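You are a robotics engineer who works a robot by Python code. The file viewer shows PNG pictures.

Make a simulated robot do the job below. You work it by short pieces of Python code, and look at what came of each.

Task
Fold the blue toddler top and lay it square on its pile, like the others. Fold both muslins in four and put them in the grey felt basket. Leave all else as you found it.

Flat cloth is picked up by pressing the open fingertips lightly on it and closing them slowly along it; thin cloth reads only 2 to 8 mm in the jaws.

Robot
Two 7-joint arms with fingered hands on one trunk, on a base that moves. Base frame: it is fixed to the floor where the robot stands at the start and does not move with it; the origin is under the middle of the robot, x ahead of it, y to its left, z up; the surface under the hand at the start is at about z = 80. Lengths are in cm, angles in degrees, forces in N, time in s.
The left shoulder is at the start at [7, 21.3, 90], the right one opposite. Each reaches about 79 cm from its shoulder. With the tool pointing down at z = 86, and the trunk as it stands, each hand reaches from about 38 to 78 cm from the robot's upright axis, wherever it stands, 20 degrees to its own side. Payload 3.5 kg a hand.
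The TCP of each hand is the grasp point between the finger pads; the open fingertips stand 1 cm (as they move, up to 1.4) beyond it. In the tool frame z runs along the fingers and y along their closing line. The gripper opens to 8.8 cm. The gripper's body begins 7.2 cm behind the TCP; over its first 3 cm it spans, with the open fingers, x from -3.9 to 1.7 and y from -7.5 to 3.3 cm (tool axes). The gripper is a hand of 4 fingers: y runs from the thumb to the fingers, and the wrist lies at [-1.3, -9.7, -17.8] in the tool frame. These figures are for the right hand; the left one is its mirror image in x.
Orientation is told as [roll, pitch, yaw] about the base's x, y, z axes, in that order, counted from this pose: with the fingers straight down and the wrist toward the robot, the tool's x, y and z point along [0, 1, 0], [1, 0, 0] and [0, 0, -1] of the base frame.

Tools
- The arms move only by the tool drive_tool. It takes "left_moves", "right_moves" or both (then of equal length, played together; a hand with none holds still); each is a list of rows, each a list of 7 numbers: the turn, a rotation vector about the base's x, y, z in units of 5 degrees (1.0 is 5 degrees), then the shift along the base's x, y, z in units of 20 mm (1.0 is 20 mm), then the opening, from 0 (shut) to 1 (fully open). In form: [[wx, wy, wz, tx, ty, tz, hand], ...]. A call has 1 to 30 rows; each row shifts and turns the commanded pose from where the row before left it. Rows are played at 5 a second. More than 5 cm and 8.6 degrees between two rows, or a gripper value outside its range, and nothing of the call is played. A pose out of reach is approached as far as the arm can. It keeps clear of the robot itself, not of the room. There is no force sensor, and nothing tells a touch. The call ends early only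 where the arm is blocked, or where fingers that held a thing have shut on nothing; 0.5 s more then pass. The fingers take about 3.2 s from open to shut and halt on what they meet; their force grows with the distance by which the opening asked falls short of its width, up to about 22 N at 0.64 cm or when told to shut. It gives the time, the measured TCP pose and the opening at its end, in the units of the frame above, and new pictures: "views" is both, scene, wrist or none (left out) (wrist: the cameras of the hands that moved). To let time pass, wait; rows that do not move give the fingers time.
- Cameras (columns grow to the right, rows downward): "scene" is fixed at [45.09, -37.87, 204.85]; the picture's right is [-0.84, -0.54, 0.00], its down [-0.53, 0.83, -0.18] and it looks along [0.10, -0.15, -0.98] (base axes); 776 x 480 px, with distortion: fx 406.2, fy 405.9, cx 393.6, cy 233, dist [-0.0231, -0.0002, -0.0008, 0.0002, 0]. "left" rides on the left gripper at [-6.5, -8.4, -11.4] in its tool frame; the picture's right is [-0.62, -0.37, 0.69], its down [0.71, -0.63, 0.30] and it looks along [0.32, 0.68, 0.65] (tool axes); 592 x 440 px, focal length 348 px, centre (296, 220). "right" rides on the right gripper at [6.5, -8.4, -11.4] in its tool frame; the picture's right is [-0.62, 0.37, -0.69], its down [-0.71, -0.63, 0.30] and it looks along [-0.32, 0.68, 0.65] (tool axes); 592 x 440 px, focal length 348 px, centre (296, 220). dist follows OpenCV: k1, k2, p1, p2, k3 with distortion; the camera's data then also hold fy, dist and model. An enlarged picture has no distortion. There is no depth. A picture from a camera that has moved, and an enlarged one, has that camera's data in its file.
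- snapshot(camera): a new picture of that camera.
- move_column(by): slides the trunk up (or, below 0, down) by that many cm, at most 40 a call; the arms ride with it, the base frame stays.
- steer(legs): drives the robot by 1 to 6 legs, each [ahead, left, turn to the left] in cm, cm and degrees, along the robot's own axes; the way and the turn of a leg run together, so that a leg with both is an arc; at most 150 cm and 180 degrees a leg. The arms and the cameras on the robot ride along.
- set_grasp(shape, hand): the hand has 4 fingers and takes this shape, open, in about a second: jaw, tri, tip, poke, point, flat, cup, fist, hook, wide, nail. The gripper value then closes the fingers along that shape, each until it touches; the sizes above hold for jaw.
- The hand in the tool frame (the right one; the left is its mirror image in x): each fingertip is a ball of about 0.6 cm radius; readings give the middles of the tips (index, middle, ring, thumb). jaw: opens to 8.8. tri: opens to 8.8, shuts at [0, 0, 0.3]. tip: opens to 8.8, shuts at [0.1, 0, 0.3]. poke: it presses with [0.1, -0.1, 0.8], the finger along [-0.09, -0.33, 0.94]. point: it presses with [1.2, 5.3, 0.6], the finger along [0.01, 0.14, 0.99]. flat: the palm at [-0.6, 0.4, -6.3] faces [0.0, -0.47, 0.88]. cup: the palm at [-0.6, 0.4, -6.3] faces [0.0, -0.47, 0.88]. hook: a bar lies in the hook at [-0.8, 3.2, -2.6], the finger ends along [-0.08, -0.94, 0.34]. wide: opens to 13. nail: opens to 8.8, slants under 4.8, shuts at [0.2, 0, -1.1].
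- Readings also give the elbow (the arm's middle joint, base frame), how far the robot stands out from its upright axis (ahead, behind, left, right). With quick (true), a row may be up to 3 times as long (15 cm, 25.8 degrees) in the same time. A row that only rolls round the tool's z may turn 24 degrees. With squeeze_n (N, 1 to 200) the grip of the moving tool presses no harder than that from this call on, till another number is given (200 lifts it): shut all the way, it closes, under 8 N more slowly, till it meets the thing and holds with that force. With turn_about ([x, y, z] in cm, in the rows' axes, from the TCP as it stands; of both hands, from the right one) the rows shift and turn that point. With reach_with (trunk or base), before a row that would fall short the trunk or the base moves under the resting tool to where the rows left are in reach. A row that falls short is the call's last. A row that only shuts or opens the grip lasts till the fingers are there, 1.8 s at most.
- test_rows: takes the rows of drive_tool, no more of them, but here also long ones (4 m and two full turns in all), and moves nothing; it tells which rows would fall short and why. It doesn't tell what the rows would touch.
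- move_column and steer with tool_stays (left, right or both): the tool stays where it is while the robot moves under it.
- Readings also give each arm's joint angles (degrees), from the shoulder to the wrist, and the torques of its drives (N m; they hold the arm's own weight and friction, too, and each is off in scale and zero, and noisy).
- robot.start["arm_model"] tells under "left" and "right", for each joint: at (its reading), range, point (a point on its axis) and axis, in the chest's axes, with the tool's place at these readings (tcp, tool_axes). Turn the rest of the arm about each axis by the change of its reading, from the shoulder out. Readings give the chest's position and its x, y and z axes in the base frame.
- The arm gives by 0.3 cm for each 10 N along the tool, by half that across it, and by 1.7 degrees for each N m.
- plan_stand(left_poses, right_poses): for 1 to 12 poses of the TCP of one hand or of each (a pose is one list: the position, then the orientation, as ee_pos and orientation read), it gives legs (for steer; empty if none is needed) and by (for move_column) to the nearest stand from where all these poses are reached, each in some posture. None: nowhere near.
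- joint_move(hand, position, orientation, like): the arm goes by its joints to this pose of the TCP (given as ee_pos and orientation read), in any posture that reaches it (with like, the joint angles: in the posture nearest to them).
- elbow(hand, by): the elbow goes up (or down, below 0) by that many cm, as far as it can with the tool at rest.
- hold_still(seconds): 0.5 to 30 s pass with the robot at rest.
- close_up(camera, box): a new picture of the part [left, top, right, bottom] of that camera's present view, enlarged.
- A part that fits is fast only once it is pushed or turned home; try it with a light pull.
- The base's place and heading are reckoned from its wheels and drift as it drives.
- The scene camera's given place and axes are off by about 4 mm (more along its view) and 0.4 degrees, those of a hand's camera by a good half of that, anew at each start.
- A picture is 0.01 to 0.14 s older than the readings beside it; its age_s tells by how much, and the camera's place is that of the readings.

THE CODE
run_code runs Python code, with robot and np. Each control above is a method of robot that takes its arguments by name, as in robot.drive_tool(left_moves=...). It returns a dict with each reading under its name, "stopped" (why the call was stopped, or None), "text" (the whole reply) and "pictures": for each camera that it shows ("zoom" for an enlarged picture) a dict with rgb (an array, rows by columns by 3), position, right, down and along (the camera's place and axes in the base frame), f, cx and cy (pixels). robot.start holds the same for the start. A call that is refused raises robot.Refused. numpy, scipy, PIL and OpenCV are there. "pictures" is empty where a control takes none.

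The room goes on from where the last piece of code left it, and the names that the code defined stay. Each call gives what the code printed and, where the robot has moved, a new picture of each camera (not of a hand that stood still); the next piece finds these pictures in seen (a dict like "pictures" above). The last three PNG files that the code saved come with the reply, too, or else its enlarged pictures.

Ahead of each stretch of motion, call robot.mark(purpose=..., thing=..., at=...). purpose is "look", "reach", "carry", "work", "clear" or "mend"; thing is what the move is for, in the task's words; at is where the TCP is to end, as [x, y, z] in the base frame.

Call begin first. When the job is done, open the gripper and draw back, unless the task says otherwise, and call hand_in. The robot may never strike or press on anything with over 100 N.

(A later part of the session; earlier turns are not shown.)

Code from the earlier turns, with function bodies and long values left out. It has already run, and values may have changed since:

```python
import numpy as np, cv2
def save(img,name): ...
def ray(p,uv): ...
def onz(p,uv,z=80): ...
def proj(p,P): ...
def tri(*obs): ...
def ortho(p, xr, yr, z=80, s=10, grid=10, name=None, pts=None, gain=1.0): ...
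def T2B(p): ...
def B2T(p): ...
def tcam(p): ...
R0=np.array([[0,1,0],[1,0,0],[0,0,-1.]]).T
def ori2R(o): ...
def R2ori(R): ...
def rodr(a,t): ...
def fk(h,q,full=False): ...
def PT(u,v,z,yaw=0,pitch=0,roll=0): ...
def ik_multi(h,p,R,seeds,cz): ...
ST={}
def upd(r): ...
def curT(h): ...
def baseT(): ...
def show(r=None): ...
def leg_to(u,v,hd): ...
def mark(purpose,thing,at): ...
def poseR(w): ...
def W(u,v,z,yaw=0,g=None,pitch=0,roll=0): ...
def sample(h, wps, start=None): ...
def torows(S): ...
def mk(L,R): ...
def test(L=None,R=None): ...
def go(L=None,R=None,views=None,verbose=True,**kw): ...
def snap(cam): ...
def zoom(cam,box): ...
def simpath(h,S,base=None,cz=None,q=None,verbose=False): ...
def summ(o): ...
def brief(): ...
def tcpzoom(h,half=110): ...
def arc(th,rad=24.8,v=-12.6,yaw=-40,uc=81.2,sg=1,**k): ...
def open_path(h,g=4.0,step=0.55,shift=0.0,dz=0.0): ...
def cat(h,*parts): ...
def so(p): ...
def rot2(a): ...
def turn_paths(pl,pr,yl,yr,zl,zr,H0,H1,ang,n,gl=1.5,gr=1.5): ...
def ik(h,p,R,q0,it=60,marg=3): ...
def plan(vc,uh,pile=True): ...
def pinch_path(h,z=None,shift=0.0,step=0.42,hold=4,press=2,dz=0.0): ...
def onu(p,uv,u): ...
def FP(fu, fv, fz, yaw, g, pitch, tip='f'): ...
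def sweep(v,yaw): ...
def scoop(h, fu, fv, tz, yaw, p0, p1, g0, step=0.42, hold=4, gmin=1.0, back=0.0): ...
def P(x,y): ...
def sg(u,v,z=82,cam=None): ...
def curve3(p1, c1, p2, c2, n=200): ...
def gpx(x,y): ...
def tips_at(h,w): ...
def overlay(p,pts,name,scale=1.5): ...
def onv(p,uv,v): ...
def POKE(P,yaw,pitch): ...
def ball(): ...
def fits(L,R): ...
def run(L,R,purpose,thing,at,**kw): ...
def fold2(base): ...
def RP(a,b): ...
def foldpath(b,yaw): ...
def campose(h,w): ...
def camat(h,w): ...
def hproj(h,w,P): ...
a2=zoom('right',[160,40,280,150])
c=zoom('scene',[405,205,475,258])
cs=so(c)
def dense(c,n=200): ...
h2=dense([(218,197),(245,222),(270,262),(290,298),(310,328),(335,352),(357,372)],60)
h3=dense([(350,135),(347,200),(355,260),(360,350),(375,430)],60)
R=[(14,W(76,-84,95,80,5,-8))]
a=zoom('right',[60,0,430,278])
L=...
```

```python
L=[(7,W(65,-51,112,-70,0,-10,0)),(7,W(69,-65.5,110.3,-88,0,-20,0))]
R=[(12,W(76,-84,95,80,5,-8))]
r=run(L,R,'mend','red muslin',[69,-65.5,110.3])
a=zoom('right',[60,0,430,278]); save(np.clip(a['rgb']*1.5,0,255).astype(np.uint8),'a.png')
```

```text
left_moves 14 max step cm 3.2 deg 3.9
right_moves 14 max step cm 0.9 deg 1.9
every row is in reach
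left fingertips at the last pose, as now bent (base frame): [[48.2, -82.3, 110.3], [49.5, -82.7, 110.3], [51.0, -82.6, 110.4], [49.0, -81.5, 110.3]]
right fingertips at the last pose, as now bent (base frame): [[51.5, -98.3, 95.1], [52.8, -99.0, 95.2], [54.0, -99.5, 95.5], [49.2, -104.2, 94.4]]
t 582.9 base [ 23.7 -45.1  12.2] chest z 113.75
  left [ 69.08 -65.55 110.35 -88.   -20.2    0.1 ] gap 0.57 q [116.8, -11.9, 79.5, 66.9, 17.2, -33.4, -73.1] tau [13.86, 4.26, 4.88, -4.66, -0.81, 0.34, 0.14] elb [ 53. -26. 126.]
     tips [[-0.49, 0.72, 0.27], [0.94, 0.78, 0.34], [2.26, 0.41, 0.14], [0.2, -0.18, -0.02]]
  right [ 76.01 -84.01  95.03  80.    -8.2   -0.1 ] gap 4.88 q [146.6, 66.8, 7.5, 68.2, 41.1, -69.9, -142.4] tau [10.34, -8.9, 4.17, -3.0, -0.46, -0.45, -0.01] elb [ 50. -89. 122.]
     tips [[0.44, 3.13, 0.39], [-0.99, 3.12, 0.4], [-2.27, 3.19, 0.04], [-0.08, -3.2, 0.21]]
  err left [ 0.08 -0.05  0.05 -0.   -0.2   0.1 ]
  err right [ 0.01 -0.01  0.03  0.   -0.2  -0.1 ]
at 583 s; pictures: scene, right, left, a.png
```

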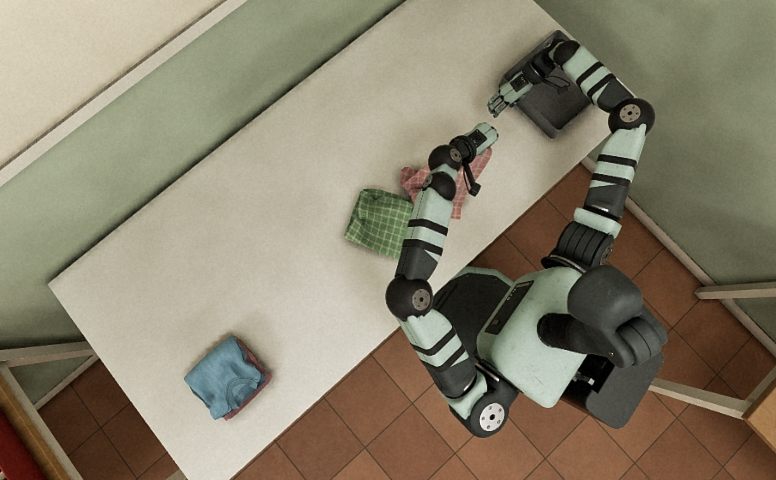

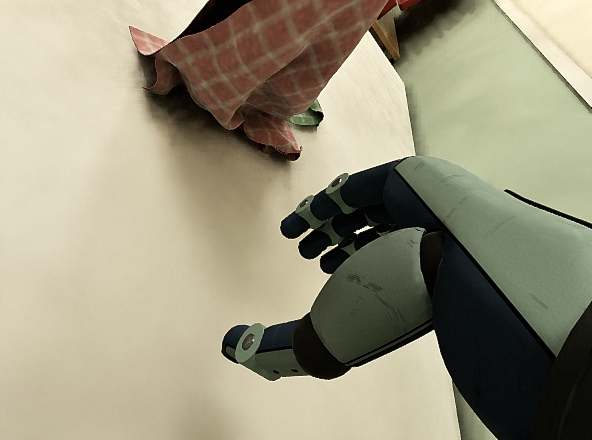

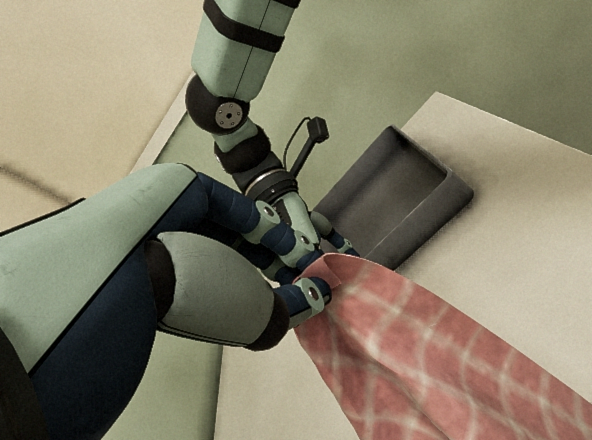

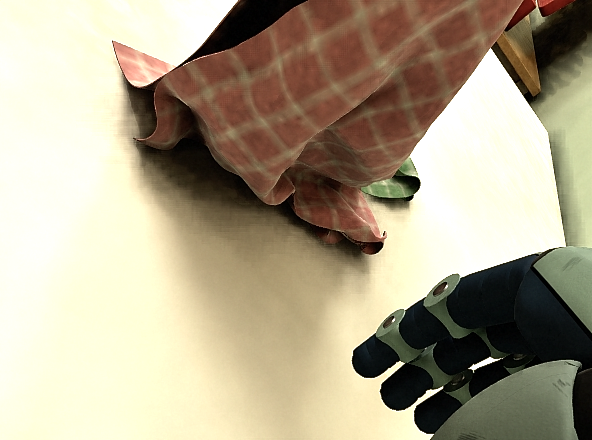

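```python
a2=zoom('right',[110,10,250,140]); save(np.clip(a2['rgb']*1.6,0,255).astype(np.uint8),'a2.png')
print('Q',np.round(onz(a,(135,139),80.5),1),np.round(onz(a,(135,139),81.5),1),'P',np.round(onz(a,(112,41),80.5),1),'foot',np.round(onz(a,(380,250),81),1))
c=zoom('scene',[390,140,520,240]); save(np.clip(c['rgb']*1.4,0,255).astype(np.uint8),'c.png')
```

```text
Q [ 65.8 -62.2  80.5] [ 65.8 -63.5  81.5] P [ 60.8 -56.3  80.5] foot [ 85.7 -50.8  81. ]
at 583 s; pictures: a2.png, c.png
```

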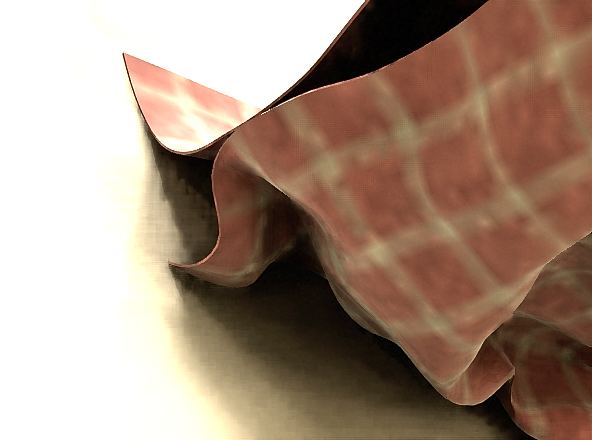

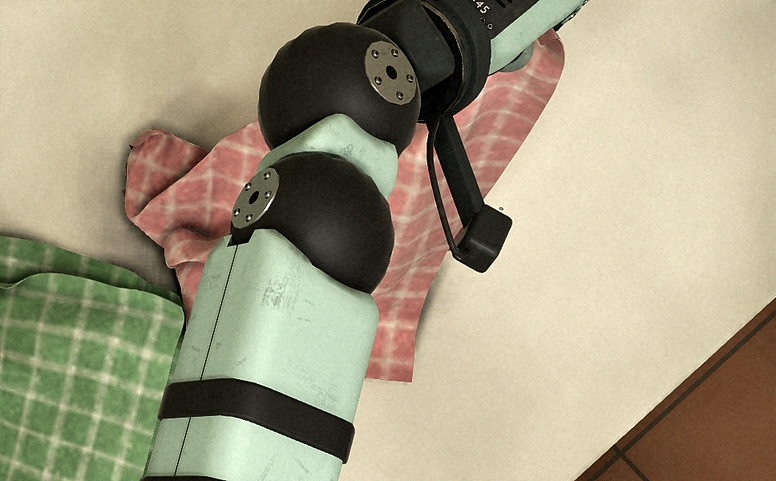

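```python
L=[(5,W(69,-55.5,109.2,-85,0,-14,0)),(8,W(68.5,-44.5,102,-80,0,-5,0))]
r=run(L,None,'mend','red muslin',[68.5,-44.5,102])
a=zoom('right',[80,0,320,180]); save(np.clip(a['rgb']*1.5,0,255).astype(np.uint8),'a.png')
c=zoom('scene',[400,165,490,235]); save(np.clip(c['rgb']*1.4,0,255).astype(np.uint8),'c.png')
ortho(so(c),(52,84),(-70,-42),z=80.8,s=22,grid=2,name='o.png',gain=1.3)
```

```text
left_moves 13 max step cm 2.6 deg 1.8
every row is in reach
left fingertips at the last pose, as now bent (base frame): [[53.4, -61.9, 101.8], [54.8, -62.2, 101.8], [56.3, -61.9, 102.0], [54.1, -61.1, 102.0]]
t 586.4 base [ 23.7 -45.1  12.2] chest z 113.75
  left [ 68.53 -44.48 102.01 -80.    -4.9   -0.1 ] gap 0.57 q [120.0, 16.5, 68.8, 97.4, 26.7, -27.9, -80.0] tau [13.96, 1.98, 5.22, -4.11, -0.69, 0.31, 0.13] elb [ 50. -11. 127.]
     tips [[-0.49, 0.72, 0.27], [0.94, 0.78, 0.34], [2.26, 0.41, 0.14], [0.2, -0.18, -0.02]]
  right [ 76.01 -84.04  95.    80.    -8.2    0.  ] gap 4.88 q [146.3, 66.8, 7.6, 68.0, 40.9, -70.1, -142.4] tau [10.9, -8.61, 4.18, -2.57, -0.38, -0.34, 0.02] elb [ 50. -89. 122.]
     tips [[0.44, 3.13, 0.39], [-0.99, 3.12, 0.4], [-2.27, 3.19, 0.04], [-0.08, -3.2, 0.21]]
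  err left [ 0.03  0.02  0.01  0.    0.1  -0.1 ]
at 587 s; pictures: scene, left, a.png, c.png, o.png
```

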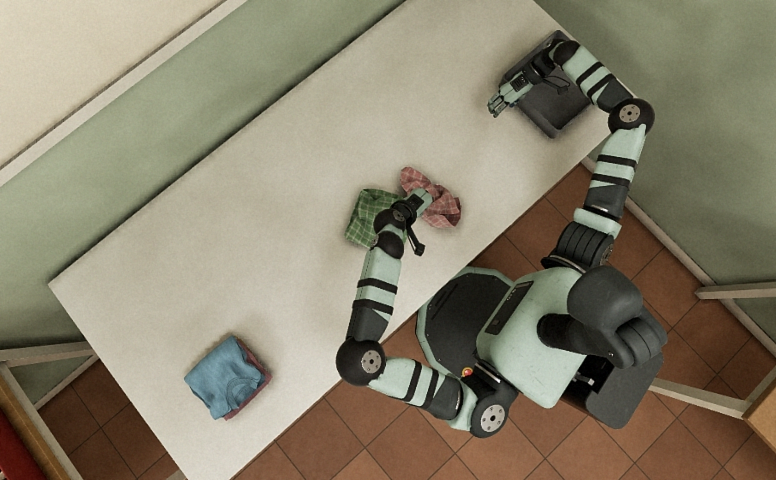

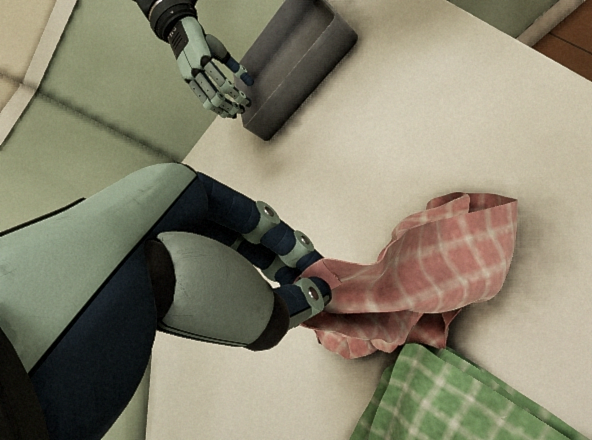

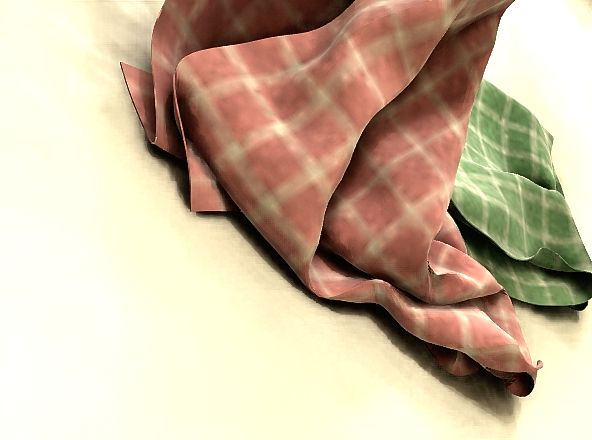

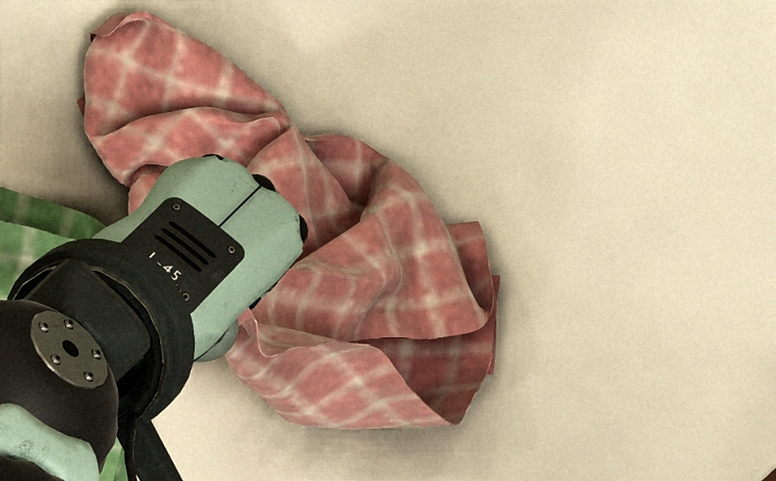

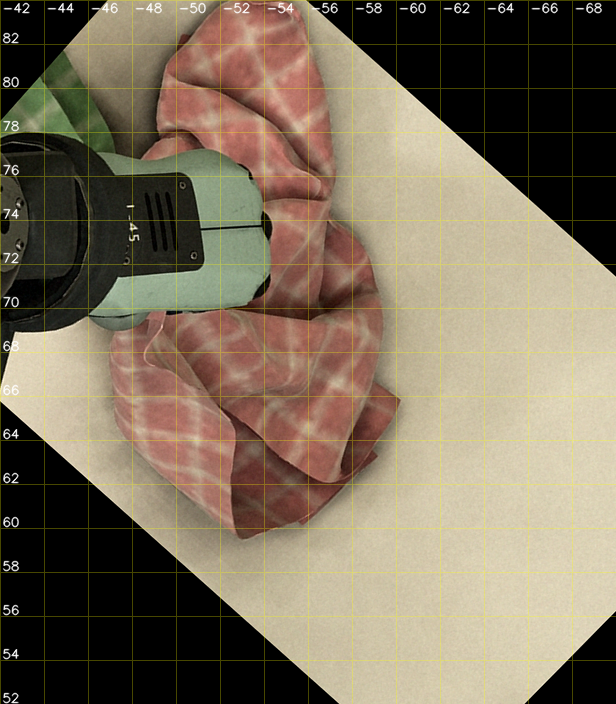

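```python
R=[(13,W(64.5,-65.5,86,42,4.5,0))]
r=run(None,R,'reach','red muslin',[64.5,-61.5,81])
pr=snap('right')
a=zoom('right',[60,90,340,300]); save(np.clip(a['rgb']*1.3,0,255).astype(np.uint8),'a.png')
ortho(pr,(56,76),(-68,-48),z=80.5,s=32,grid=1,name='o.png',gain=1.2)
```

```text
right_moves 13 max step cm 2.7 deg 4.5
every row is in reach
right fingertips at the last pose, as now bent (base frame): [[47.0, -78.6, 85.6], [47.7, -80.0, 85.7], [48.3, -81.1, 86.0], [41.6, -81.9, 85.8]]
t 590.0 base [ 23.7 -45.1  12.2] chest z 113.73
  left [ 68.5  -44.52 102.02 -80.1   -4.9   -0.1 ] gap 0.57 q [120.0, 16.3, 68.8, 97.2, 26.7, -28.1, -79.9] tau [13.69, 2.13, 5.4, -4.2, -0.72, 0.31, 0.11] elb [ 50. -12. 127.]
     tips [[-0.49, 0.72, 0.27], [0.94, 0.78, 0.34], [2.26, 0.41, 0.14], [0.2, -0.18, -0.02]]
  right [ 64.38 -65.55  86.06  42.     0.     0.  ] gap 4.55 q [147.7, 105.3, 30.7, 138.4, 60.4, 15.1, -87.4] tau [4.59, -5.54, 4.75, 1.05, -0.81, -0.06, -0.05] elb [ 40. -93. 107.]
     tips [[0.54, 2.9, 0.43], [-0.91, 2.91, 0.4], [-2.37, 2.82, -0.08], [0.03, -2.87, 0.23]]
  err right [-0.12 -0.05  0.06 -0.    0.    0.  ]
at 590 s; pictures: scene, right, a.png, o.png
```

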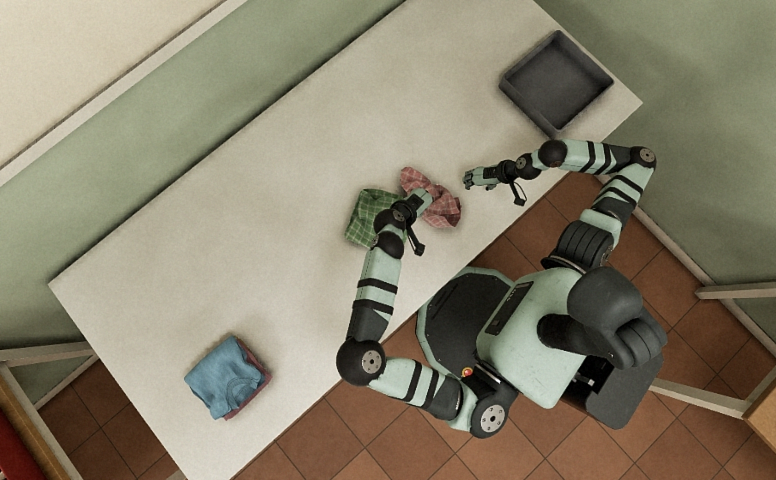

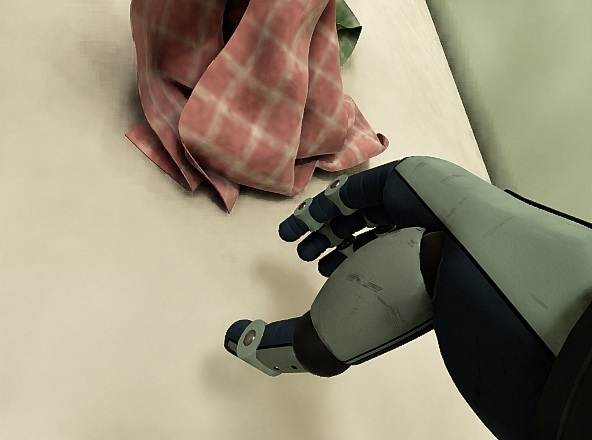

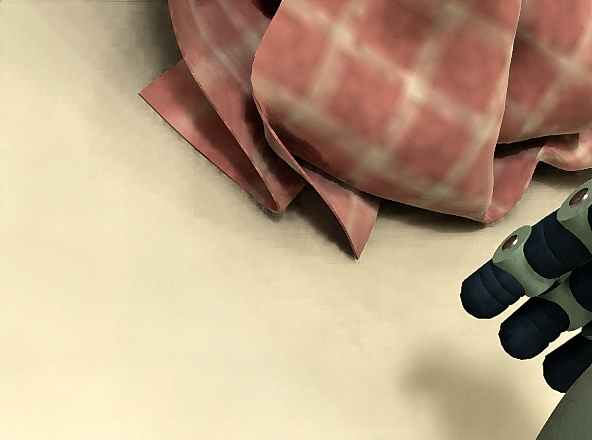

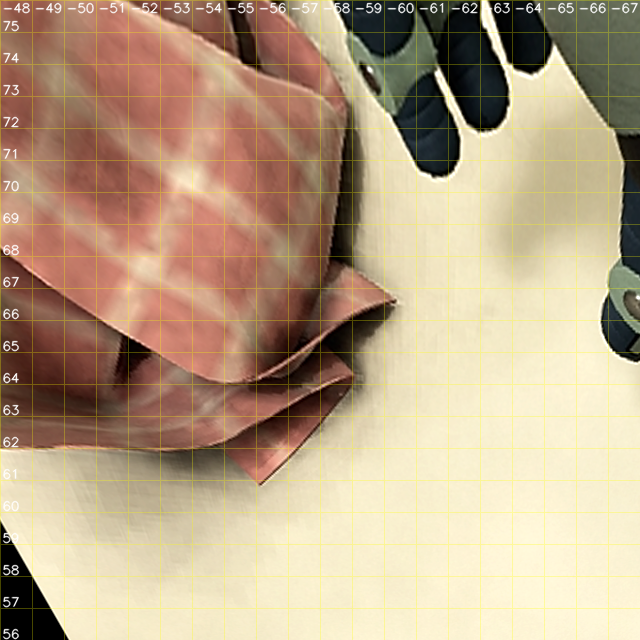

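```python
cs=so(c)
print('tip',tri((cs,(480,222)),(a,(357,260))))
print('Pfold',tri((cs,(500,276)),(a,(278,213))))
print('P',tri((cs,(494,375)),(a,(139,95))))
h2=dense([(357,260),(345,232),(325,197),(298,170),(272,140),(256,105),(252,75)],80)
for uv in ((485,245),(489,270),(492,295),(490,318),(478,331)):
    best=min(((tri((cs,uv),(a,tuple(q))),q) for q in h2),key=lambda x:x[0][1][0]); print(uv,best)
print(np.round(onz(a,(381,199),80.4),1), np.round(onz(cs,(447,225),80.4),1))
```

```text
tip (array([ 65.93, -60.41,  81.03]), [0.33, 0.33])
Pfold (array([ 63.49, -59.25,  81.23]), [0.35, 0.35])
P (array([ 60.47, -56.02,  80.47]), [0.43, 0.43])
(485, 245) ((array([ 64.66, -59.24,  82.19]), [0.02, 0.02]), array([324.45054339, 196.45054339]))
(489, 270) ((array([ 63.64, -58.47,  82.45]), [0.01, 0.01]), array([290.05642066, 160.83433153]))
(492, 295) ((array([ 62.67, -57.62,  82.99]), [0.0, 0.0]), array([260.57925256, 115.01711498]))
(490, 318) ((array([ 62.11, -56.8 ,  83.47]), [0.22, 0.22]), array([252.,  75.]))
(478, 331) ((array([ 62.28, -56.28,  82.84]), [0.44, 0.44]), array([252.,  75.]))
[ 68.1 -58.3  80.4] [ 66.7 -59.1  80.4]
at 590 s; pictures: none, as the robot has not moved
```

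```python
R=[(4,W(64.7,-62.4,82.8,42,4.5,0)),(2,W(65.1,-61.1,82.0,42,4.5,0)),(2,W(65.1,-61.1,80.85,42,4.5,0)),(1,W(65.1,-61.1,80.85,42,4.5,0)),(8,W(64.8,-67.2,80.85,42,4.5,0))]
r=run(None,R,'reach','red muslin',[64.8,-67.2,80.9])
pr=snap('right')
a=zoom('right',[100,130,380,340]); save(np.clip(a['rgb']*1.3,0,255).astype(np.uint8),'a.png')
ortho(pr,(56,76),(-72,-52),z=80.5,s=32,grid=1,name='o.png',gain=1.2)
```

```text
right_moves 17 max step cm 1.5 deg 0.0
every row is in reach
right fingertips at the last pose, as now bent (base frame): [[46.7, -80.4, 80.5], [47.3, -81.8, 80.6], [47.9, -83.0, 80.9], [41.7, -83.5, 80.7]]
t 593.9 base [ 23.7 -45.1  12.2] chest z 113.87
  left [ 68.48 -44.48 102.04 -80.1   -4.9   -0.1 ] gap 0.57 q [119.8, 16.2, 68.7, 97.1, 26.7, -28.0, -80.0] tau [14.14, 2.21, 5.48, -4.11, -0.68, 0.36, 0.09] elb [ 50. -12. 127.]
     tips [[-0.49, 0.72, 0.27], [0.94, 0.78, 0.34], [2.26, 0.41, 0.14], [0.2, -0.18, -0.02]]
  right [ 64.94 -67.06  81.29  41.7   -0.6   -0.3 ] gap 4.45 q [140.2, 107.3, 25.3, 131.3, 47.2, 17.3, -101.6] tau [2.07, -5.56, 2.39, 0.18, 0.67, 0.56, -0.1] elb [ 38. -93. 106.]
     tips [[0.46, 2.8, 0.34], [-0.97, 2.77, 0.29], [-2.37, 2.82, -0.08], [0.03, -2.87, 0.23]]
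  err right [ 0.14  0.14  0.44 -0.3  -0.6  -0.3 ]
at 594 s; pictures: scene, right, a.png, o.png
```

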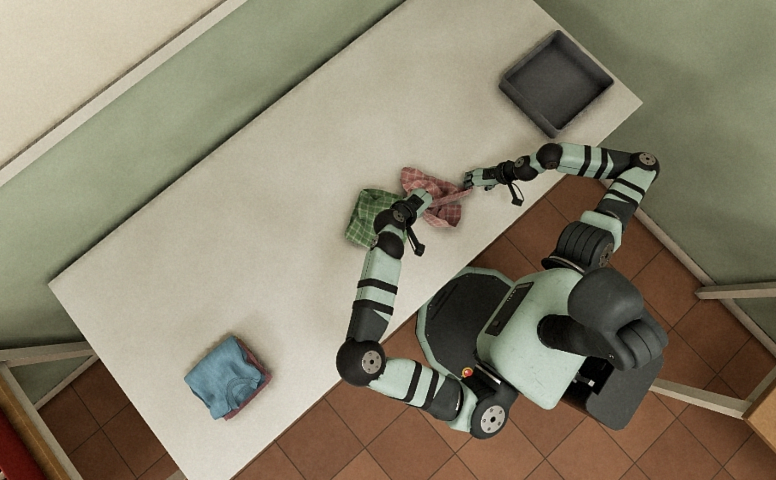

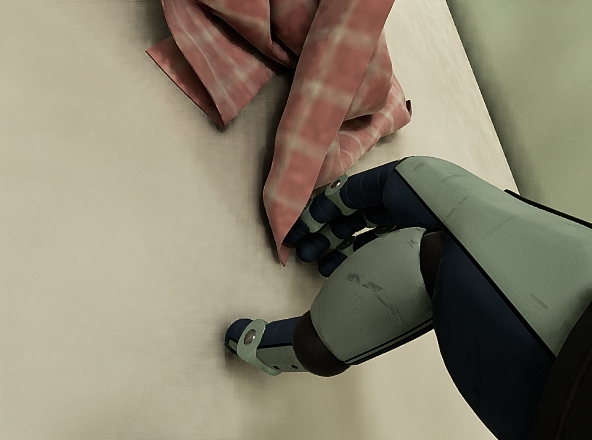

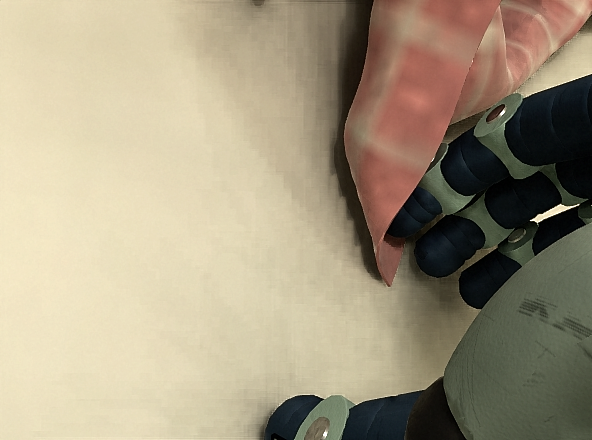

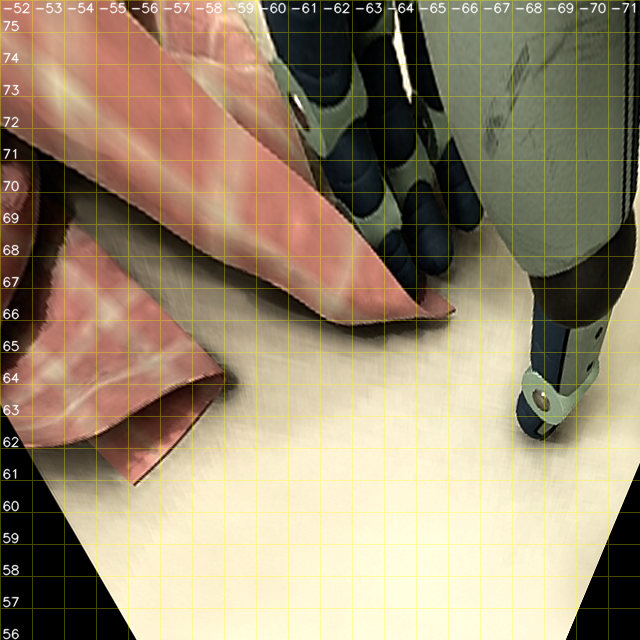

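```python
R=[(2,W(65.2,-67.1,81.9,40,4.5,0)),(5,W(65.4,-64.0,81.9,15,4.5,0)),(2,W(65.3,-64.0,81.05,15,4.5,0))]
L=[(3,W(68.5,-45.5,101.3,-80,0,-5,0))]
r=run(L,R,'reach','red muslin',[65.3,-64,81])
pr=snap('right')
a=zoom('right',[100,130,380,340]); save(np.clip(a['rgb']*1.3,0,255).astype(np.uint8),'a.png')
ortho(pr,(56,76),(-72,-52),z=80.5,s=32,grid=1,name='o.png',gain=1.2)
```

```text
left_moves 9 max step cm 0.6 deg 0.0
right_moves 9 max step cm 0.9 deg 7.0
every row is in reach
left fingertips at the last pose, as now bent (base frame): [[53.2, -62.9, 101.1], [54.6, -63.1, 101.1], [56.0, -62.9, 101.3], [53.9, -62.0, 101.3]]
right fingertips at the last pose, as now bent (base frame): [[48.4, -78.8, 80.8], [48.4, -80.3, 80.8], [48.5, -81.6, 81.1], [42.7, -79.2, 80.9]]
t 596.2 base [ 23.7 -45.1  12.2] chest z 113.88
  left [ 68.45 -45.52 101.34 -80.1   -4.9   -0.1 ] gap 0.57 q [119.0, 14.6, 68.7, 96.7, 26.2, -26.6, -79.5] tau [13.36, 1.74, 5.35, -4.51, -0.74, 0.2, 0.08] elb [ 51. -12. 127.]
     tips [[-0.49, 0.72, 0.27], [0.94, 0.78, 0.34], [2.26, 0.41, 0.14], [0.2, -0.18, -0.02]]
  right [ 65.24 -63.99  81.29  14.9   -0.1   -0.  ] gap 4.42 q [129.2, 70.8, 13.1, 139.8, 20.9, 45.6, -57.3] tau [7.02, -4.1, 2.97, 1.08, -0.1, -0.09, 0.01] elb [ 51. -89. 118.]
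     tips [[0.46, 2.8, 0.34], [-0.97, 2.77, 0.29], [-2.37, 2.82, -0.08], [0.03, -2.87, 0.23]]
  err left [-0.05 -0.02  0.04 -0.1   0.1  -0.1 ]
  err right [-0.06  0.01  0.24 -0.1  -0.1  -0.  ]
at 596 s; pictures: scene, right, left, a.png, o.png
```

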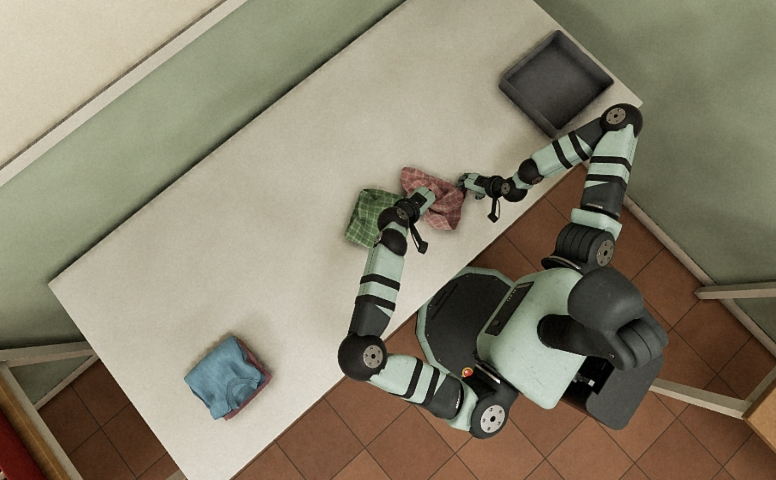

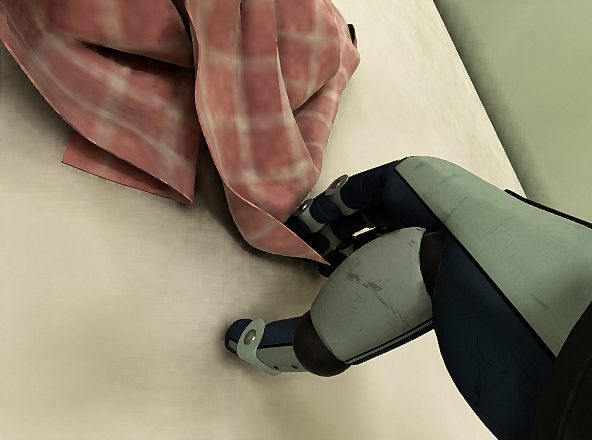

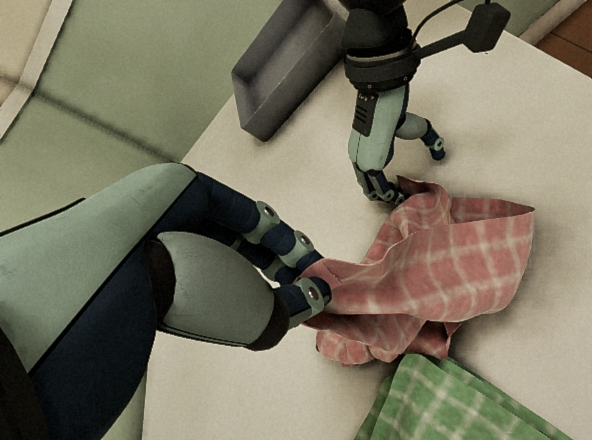

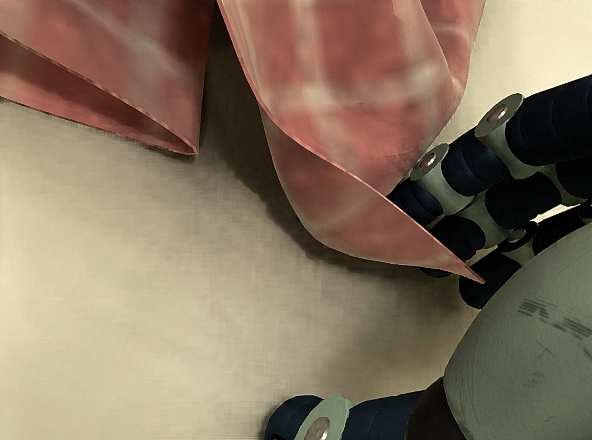

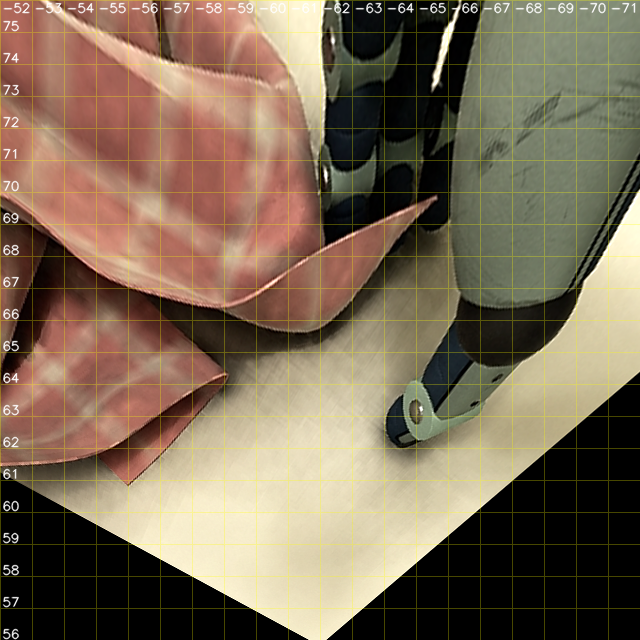

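```python
b=zoom('left',[370,140,490,230]); save(np.clip(b['rgb']*1.4,0,255).astype(np.uint8),'b.png')
c=zoom('scene',[435,172,483,208]); save(np.clip(c['rgb']*1.4,0,255).astype(np.uint8),'c.png')
```

```text
at 596 s; pictures: b.png, c.png
```

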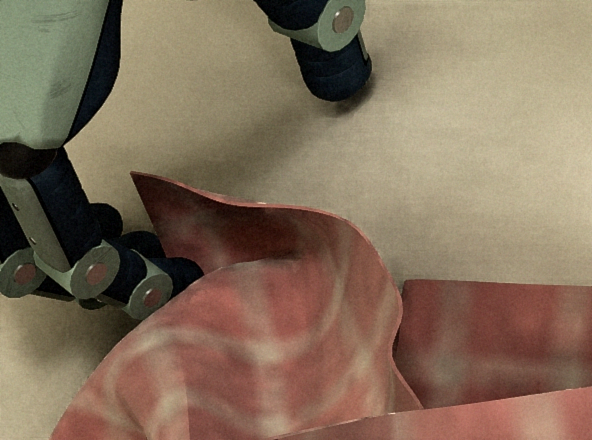

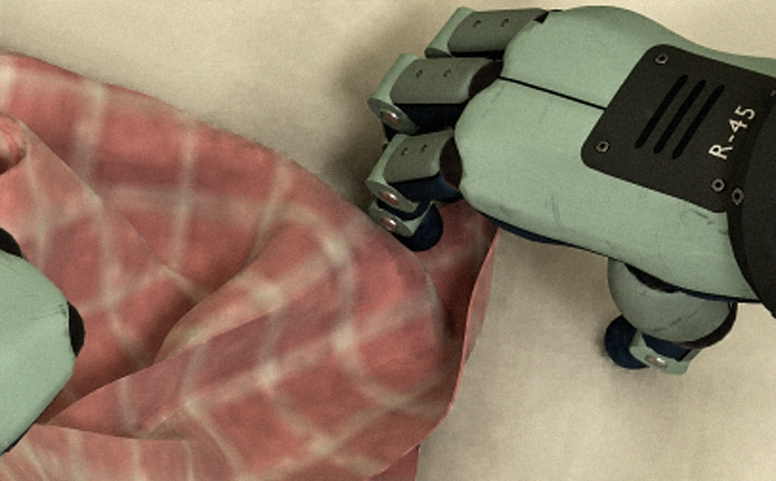

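```python
print('tip',tri((b,(132,172)),(a,(487,282))))
h2=dense([(487,282),(440,241),(385,196),(330,160),(285,132),(262,108),(240,60),(218,0)],120)
for uv in ((175,182),(215,197),(262,204),(320,210),(365,236),(397,290)):
    best=min(((tri((b,uv),(a,tuple(q))),q) for q in h2),key=lambda x:x[0][1][0]); print(uv,best)
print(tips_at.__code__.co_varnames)
w=curT('right'); Rm=poseR(np.r_[w,0]).as_matrix()@R0
for t in ST['right_fingertips']: print(np.round(w[:3]+Rm@np.array(t),1))
```

```text
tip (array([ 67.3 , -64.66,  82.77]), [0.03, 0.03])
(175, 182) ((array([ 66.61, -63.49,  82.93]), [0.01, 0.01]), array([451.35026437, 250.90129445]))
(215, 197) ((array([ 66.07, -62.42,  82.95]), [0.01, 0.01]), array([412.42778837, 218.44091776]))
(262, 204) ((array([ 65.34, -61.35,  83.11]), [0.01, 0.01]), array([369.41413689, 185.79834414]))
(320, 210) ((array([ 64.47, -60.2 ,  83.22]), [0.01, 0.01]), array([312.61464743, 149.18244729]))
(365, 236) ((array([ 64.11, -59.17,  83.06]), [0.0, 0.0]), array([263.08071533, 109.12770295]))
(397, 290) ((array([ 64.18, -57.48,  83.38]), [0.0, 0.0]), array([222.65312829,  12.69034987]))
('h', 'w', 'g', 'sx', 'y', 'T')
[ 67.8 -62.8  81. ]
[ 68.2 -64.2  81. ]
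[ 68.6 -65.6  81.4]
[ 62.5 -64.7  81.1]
at 596 s; pictures: none, as the robot has not moved
```

```python
R=cat('right',[(4,W(64.95,-62.7,82.05,9,4.5,3))],lambda: pinch_path('right',z=82.05,shift=0.6,step=0.5,hold=3,press=0))
print(np.round(R[[3,4,5,-1]],2))
r=run(None,R,'reach','red muslin',[66.1,-62.6,82],squeeze_n=11)
a=zoom('right',[160,170,400,350]); save(np.clip(a['rgb']*1.3,0,255).astype(np.uint8),'a.png')
b=zoom('left',[370,140,490,230]); save(np.clip(b['rgb']*1.4,0,255).astype(np.uint8),'b.png')
```

```text
[[ 65.   -62.9   81.89   9.94   2.53   0.     0.51]
 [ 64.95 -62.7   82.05   9.     3.     0.     0.51]
 [ 65.08 -62.68  82.05   9.     3.     0.     0.45]
 [ 66.14 -62.51  82.05   9.     3.     0.     0.  ]]
right_moves 16 max step cm 0.6 deg 2.3
every row is in reach
right fingertips at the last pose, as now bent (base frame): [[49.6, -77.9, 81.6], [49.4, -79.4, 81.6], [49.4, -80.7, 81.9], [43.9, -77.7, 82.0]]
t 600.0 base [ 23.7 -45.1  12.2] chest z 113.86
  left [ 68.51 -45.53 101.31 -80.1   -4.9   -0.1 ] gap 0.57 q [119.1, 14.6, 68.7, 96.8, 26.2, -26.6, -79.5] tau [13.74, 1.93, 5.67, -4.3, -0.7, 0.32, 0.11] elb [ 51. -12. 127.]
     tips [[-0.49, 0.72, 0.27], [0.94, 0.78, 0.34], [2.26, 0.41, 0.14], [0.2, -0.18, -0.02]]
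  right [ 66.01 -62.59  82.12   9.     3.1    0.  ] gap 0.0 q [127.0, 53.6, 18.6, 139.4, 31.8, 44.4, -27.5] tau [11.01, -2.55, 3.26, 0.83, -0.34, 0.4, 0.0] elb [ 56. -83. 123.]
     tips [[0.41, 0.07, 0.3], [-0.92, -0.17, 0.3], [-2.3, -0.12, -0.03], [-0.36, -0.53, 0.28]]
  err right [-0.12 -0.08  0.07  0.    0.1   0.  ]
at 601 s; pictures: scene, right, a.png, b.png
```

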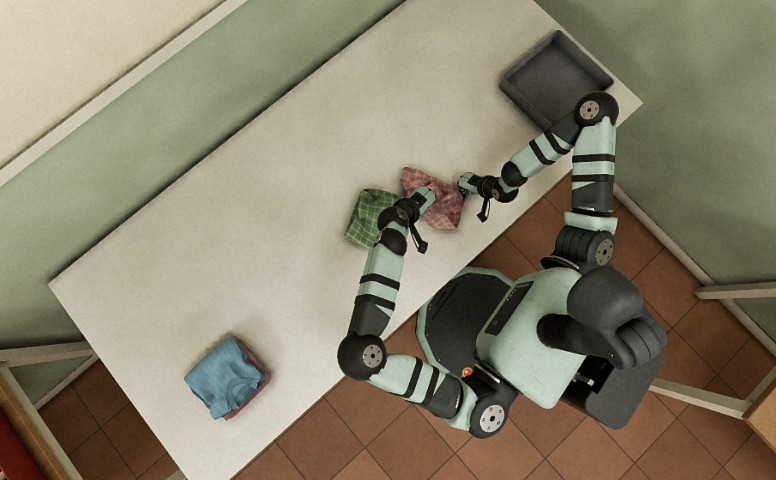

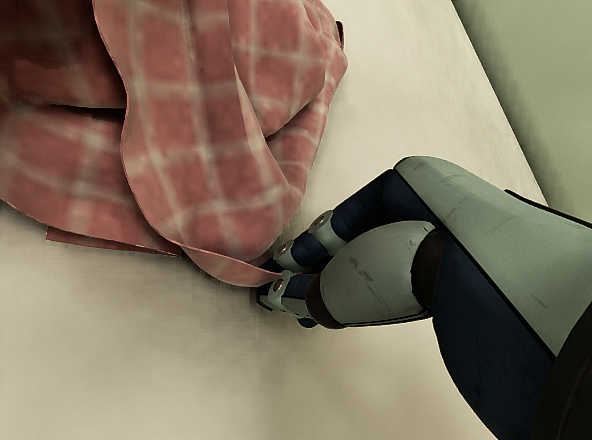

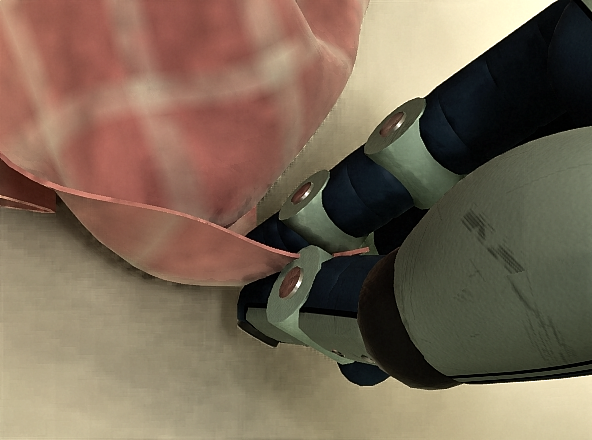

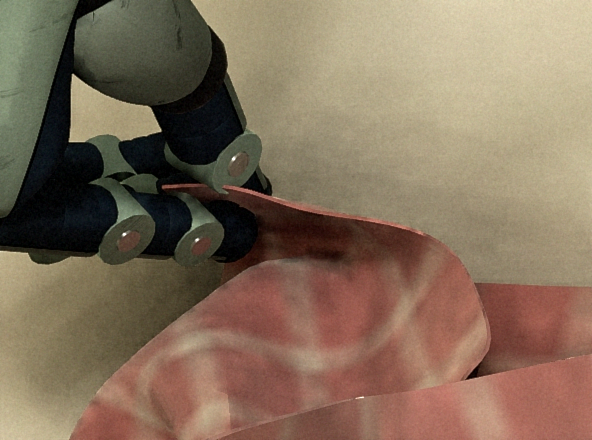

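```python
print(robot.start['arm_model']['left']['range'])
th=np.radians(26); n=np.array([np.cos(th),np.sin(th)]); e=np.array([np.sin(th),-np.cos(th)])
rl=np.array([72,-47.])
def RP(a,b): return rl+a*n+b*e
bl,br=-11.3,18.2
L=[(8,W(*RP(-3,-6),110,-85,0,0)),(10,W(*RP(-3,bl),115,-95,0,0))]
R=[(8,W(*RP(-8,16.5),96,18,0,0)),(10,W(*RP(-3,br),115,26,0,-10))]
test(L,R)
def fp(b,spec): return [(k,W(*RP(a,b),z,yaw,0,p)) for k,a,z,yaw,p in spec]
FL=fp(bl,[(3,0,113.5,-90,0),(16,29,89,-45,-20),(5,22,93,-60,-10),(5,13,91,-90,0),(4,7,87,-115,10),(4,2,85,-130,20)])
FR=fp(br,[(3,0,113.5,26,-10),(16,29,88,26,-38),(5,22,92,26,-30),(5,13,90,26,-20),(4,7,85.5,26,-10),(4,2,83,26,0)])
for h,a_,b_ in (('left',L,FL),('right',R,FR)):
    S=sample(h,a_+b_); print(summ(simpath(h,S)))
test(L+FL,R+FR)
```

```text
[[-66.0, 170.0], [-23.0, 147.0], [-147.0, 147.0], [2.0, 144.0], [-84.0, 84.0], [-115.0, 115.0], [-172.0, 172.0]]
left_moves 18 max step cm 1.6 deg 1.3
right_moves 18 max step cm 2.6 deg 1.7
every row is in reach
left fingertips at the last pose, as now bent (base frame): [[51.0, -54.5, 114.8], [52.3, -55.1, 114.8], [53.7, -55.2, 115.0], [51.9, -53.9, 115.1]]
right fingertips at the last pose, as now bent (base frame): [[57.0, -82.8, 114.8], [57.0, -84.2, 114.7], [57.2, -85.5, 115.0], [56.6, -83.5, 114.7]]
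maxerr 0.0 bad [] qmin [  83.   -9.   34.   14.    5.  -59. -127.] qmax [137.  21.  70.  96.  33. -27. -79.]
maxerr 0.0 bad [] qmin [ 79.  23.  15.  34. -14. -10. -69.] qmax [164.  70.  59. 138.  68.  44. -28.]
left_moves 55 max step cm 3.3 deg 7.2
right_moves 55 max step cm 3.3 deg 3.3
rows -> [2, 4, 6, 7, 9, 11, 13, 15, 16, 18, 20, 22, 24, 26, 28, 29, 31, 33, 35, 37, 38, 40, 42, 44, 46, 48, 50, 51, 53, 55]
every row is in reach
left fingertips at the last pose, as now bent (base frame): [[55.9, -53.1, 84.5], [56.6, -54.3, 84.5], [57.7, -55.3, 84.8], [56.9, -53.1, 85.1]]
right fingertips at the last pose, as now bent (base frame): [[61.9, -82.0, 82.7], [61.8, -83.3, 82.7], [62.1, -84.6, 83.0], [61.4, -82.7, 82.7]]
at 601 s; pictures: scene
```

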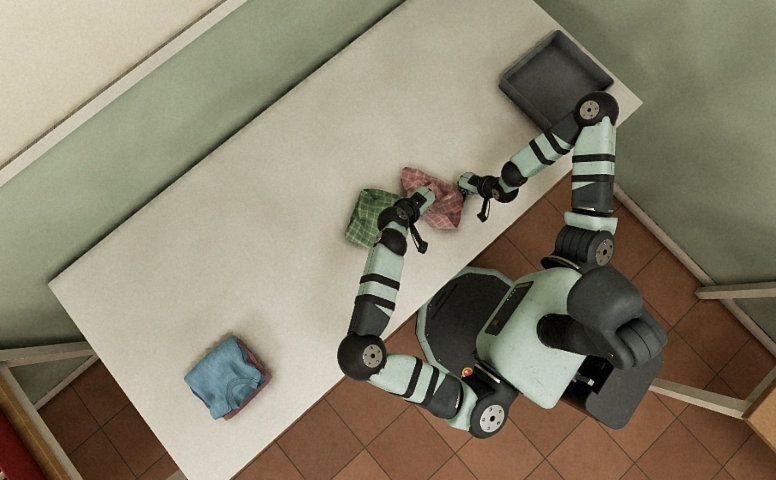

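```python
r=run(L,R,'carry','red muslin',[*RP(-3,br),115])
c=zoom('scene',[350,140,500,265]); save(np.clip(c['rgb']*1.3,0,255).astype(np.uint8),'c.png')
```

```text
left_moves 18 max step cm 1.6 deg 1.3
right_moves 18 max step cm 2.6 deg 1.7
every row is in reach
left fingertips at the last pose, as now bent (base frame): [[51.0, -54.5, 114.8], [52.3, -55.1, 114.8], [53.7, -55.2, 115.0], [51.9, -53.9, 115.1]]
right fingertips at the last pose, as now bent (base frame): [[57.0, -82.8, 114.8], [57.0, -84.2, 114.7], [57.2, -85.5, 115.0], [56.6, -83.5, 114.7]]
t 605.3 base [ 23.7 -45.1  12.2] chest z 113.82
  left [ 64.37 -38.19 115.07 -95.    -0.1   -0.1 ] gap 0.57 q [137.2, 21.4, 69.5, 91.5, 33.9, -58.9, -90.0] tau [11.97, 1.06, 4.35, -5.89, -0.42, 0.16, 0.1] elb [ 44. -10. 134.]
     tips [[-0.49, 0.72, 0.27], [0.94, 0.78, 0.34], [2.26, 0.41, 0.14], [0.2, -0.18, -0.02]]
  right [ 77.22 -64.77 115.07  25.6  -10.     0.2 ] gap 0.0 q [159.0, 66.8, 56.4, 112.1, 68.2, -10.7, -55.2] tau [10.25, -5.71, 4.81, -2.63, -0.96, 0.43, -0.03] elb [ 47. -88. 126.]
     tips [[0.3, 0.0, 0.27], [-1.0, -0.29, 0.33], [-2.3, -0.12, -0.03], [-0.23, -0.47, 0.23]]
  err left [ 0.02 -0.03  0.07  0.   -0.1  -0.1 ]
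  err right [-0.06 -0.1   0.07 -0.4  -0.    0.2 ]
at 606 s; pictures: scene, right, left, c.png
```

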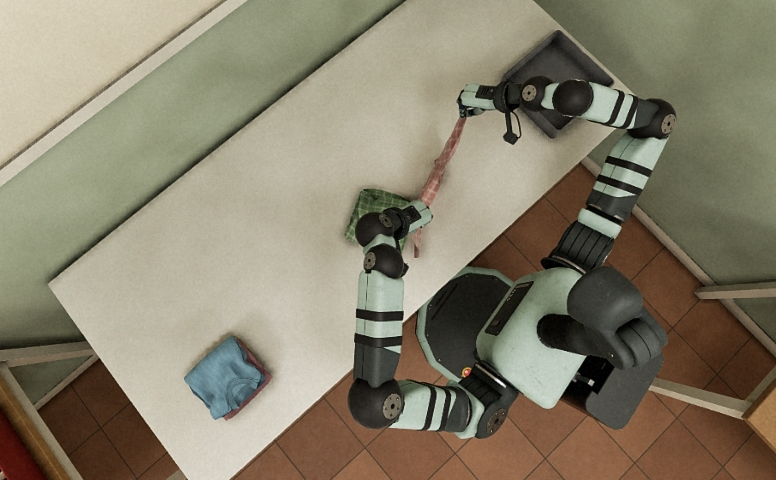

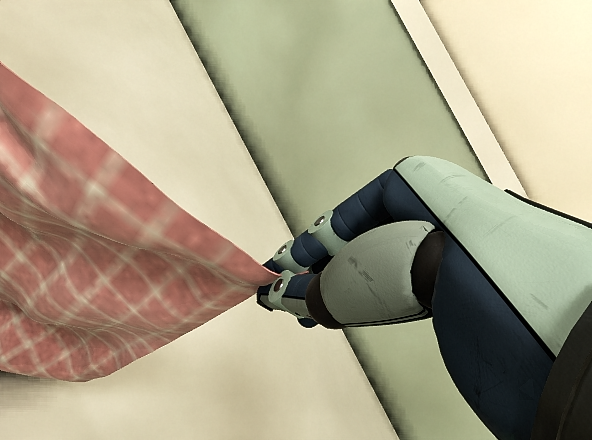

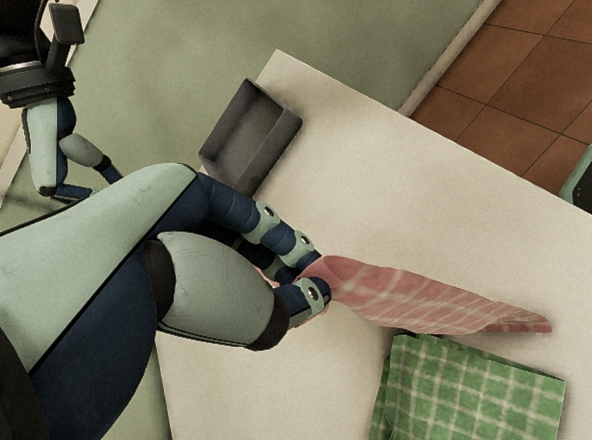

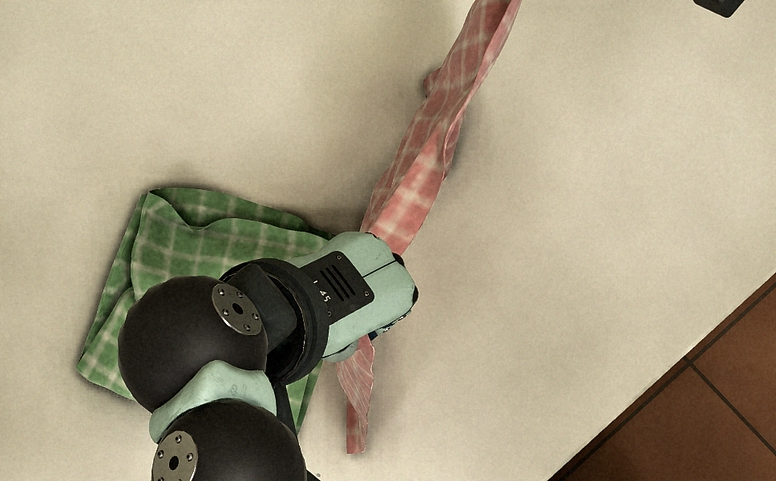

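```python
a=zoom('right',[220,230,340,320]); save(np.clip(a['rgb']*1.4,0,255).astype(np.uint8),'a.png')
a2=zoom('right',[0,230,270,432]); save(np.clip(a2['rgb']*1.4,0,255).astype(np.uint8),'a2.png')
c=zoom('scene',[400,120,490,200]); save(np.clip(c['rgb']*1.3,0,255).astype(np.uint8),'c.png')
print(np.round(onz(so(c),(0,0),81)))
```

```text
[102. -59.  81.]
at 606 s; pictures: a.png, a2.png, c.png
```

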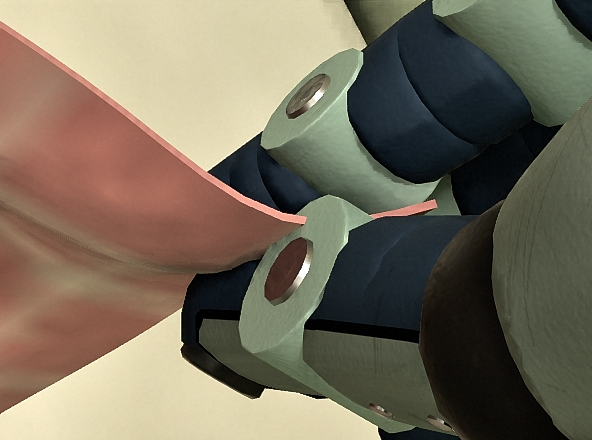

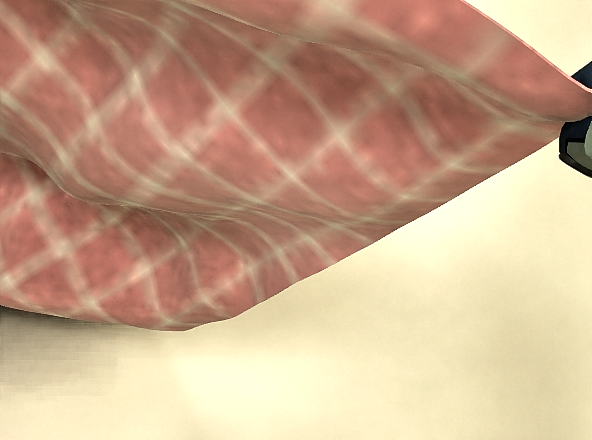

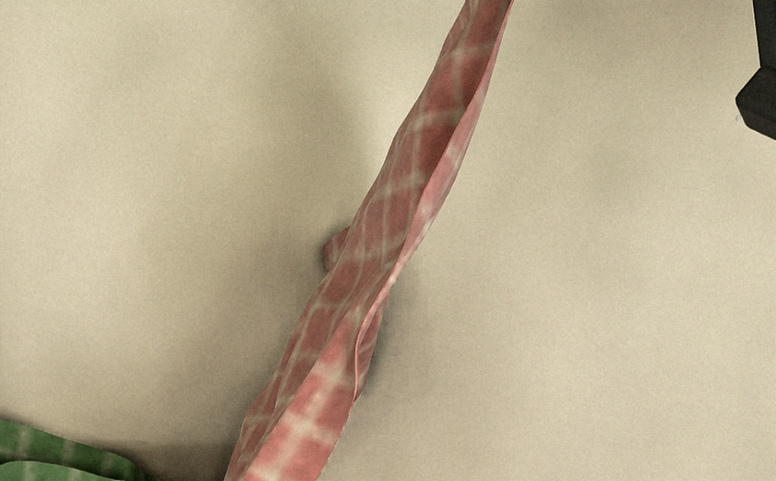

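```python
def onplane(p,uv,a0):
    o,d=np.array(onz(p,uv,100.)),np.array(onz(p,uv,80.))-np.array(onz(p,uv,100.))
    t=(a0-(o[:2]-rl)@n)/(d[:2]@n); P=o+t*d
    return np.round([(P[:2]-rl)@n,(P[:2]-rl)@e,P[2]],1)
def ab(P): return np.round([(np.array(P[:2])-rl)@n,(np.array(P[:2])-rl)@e,P[2]],1)
for uv in ((235,317),(185,330),(100,322),(0,305),(400,225)):
    print(uv,[onplane(a2,uv,a0).tolist() for a0 in (-2,-4,-5)], ab(onz(a2,uv,80.5)))
print('far bit',ab(onz(so(c),(325,255),81)),ab(onz(so(c),(345,230),81)))
c2=zoom('scene',[425,155,461,182]); save(np.clip(c2['rgb']*1.5,0,255).astype(np.uint8),'c.png')
pl=snap('left'); print('P',ab(onz(pl,(552,331),80.5)),ab(onz(pl,(549,318),80.5)))
print('green',[ab(onz(pl,uv,81.3)).tolist() for uv in ((395,336),(566,380))])
```

```text
(235, 317) [[-2.0, 20.4, 93.3], [-4.0, 18.9, 98.9], [-5.0, 18.2, 101.6]] [ 2.6 24.  80.5]
(185, 330) [[-2.0, 20.2, 89.5], [-4.0, 18.7, 95.7], [-5.0, 17.9, 98.8]] [ 0.9 22.3 80.5]
(100, 322) [[-2.0, 18.2, 84.9], [-4.0, 17.0, 91.9], [-5.0, 16.5, 95.5]] [-0.8 18.9 80.5]
(0, 305) [[-2.0, 15.2, 79.7], [-4.0, 14.6, 87.7], [-5.0, 14.3, 91.6]] [-2.2 15.1 80.5]
(400, 225) [[-2.0, 19.5, 105.2], [-4.0, 18.2, 108.7], [-5.0, 17.5, 110.4]] [12.3 29.3 80.5]
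far bit [-0.3 17.  81. ] [-0.8 18.8 81. ]
P [ -5.3 -13.3  80.5] [ -6.5 -12.8  80.5]
green [[2.3, 2.6, 81.3], [-1.2, -15.6, 81.3]]
at 606 s; pictures: c.png
```

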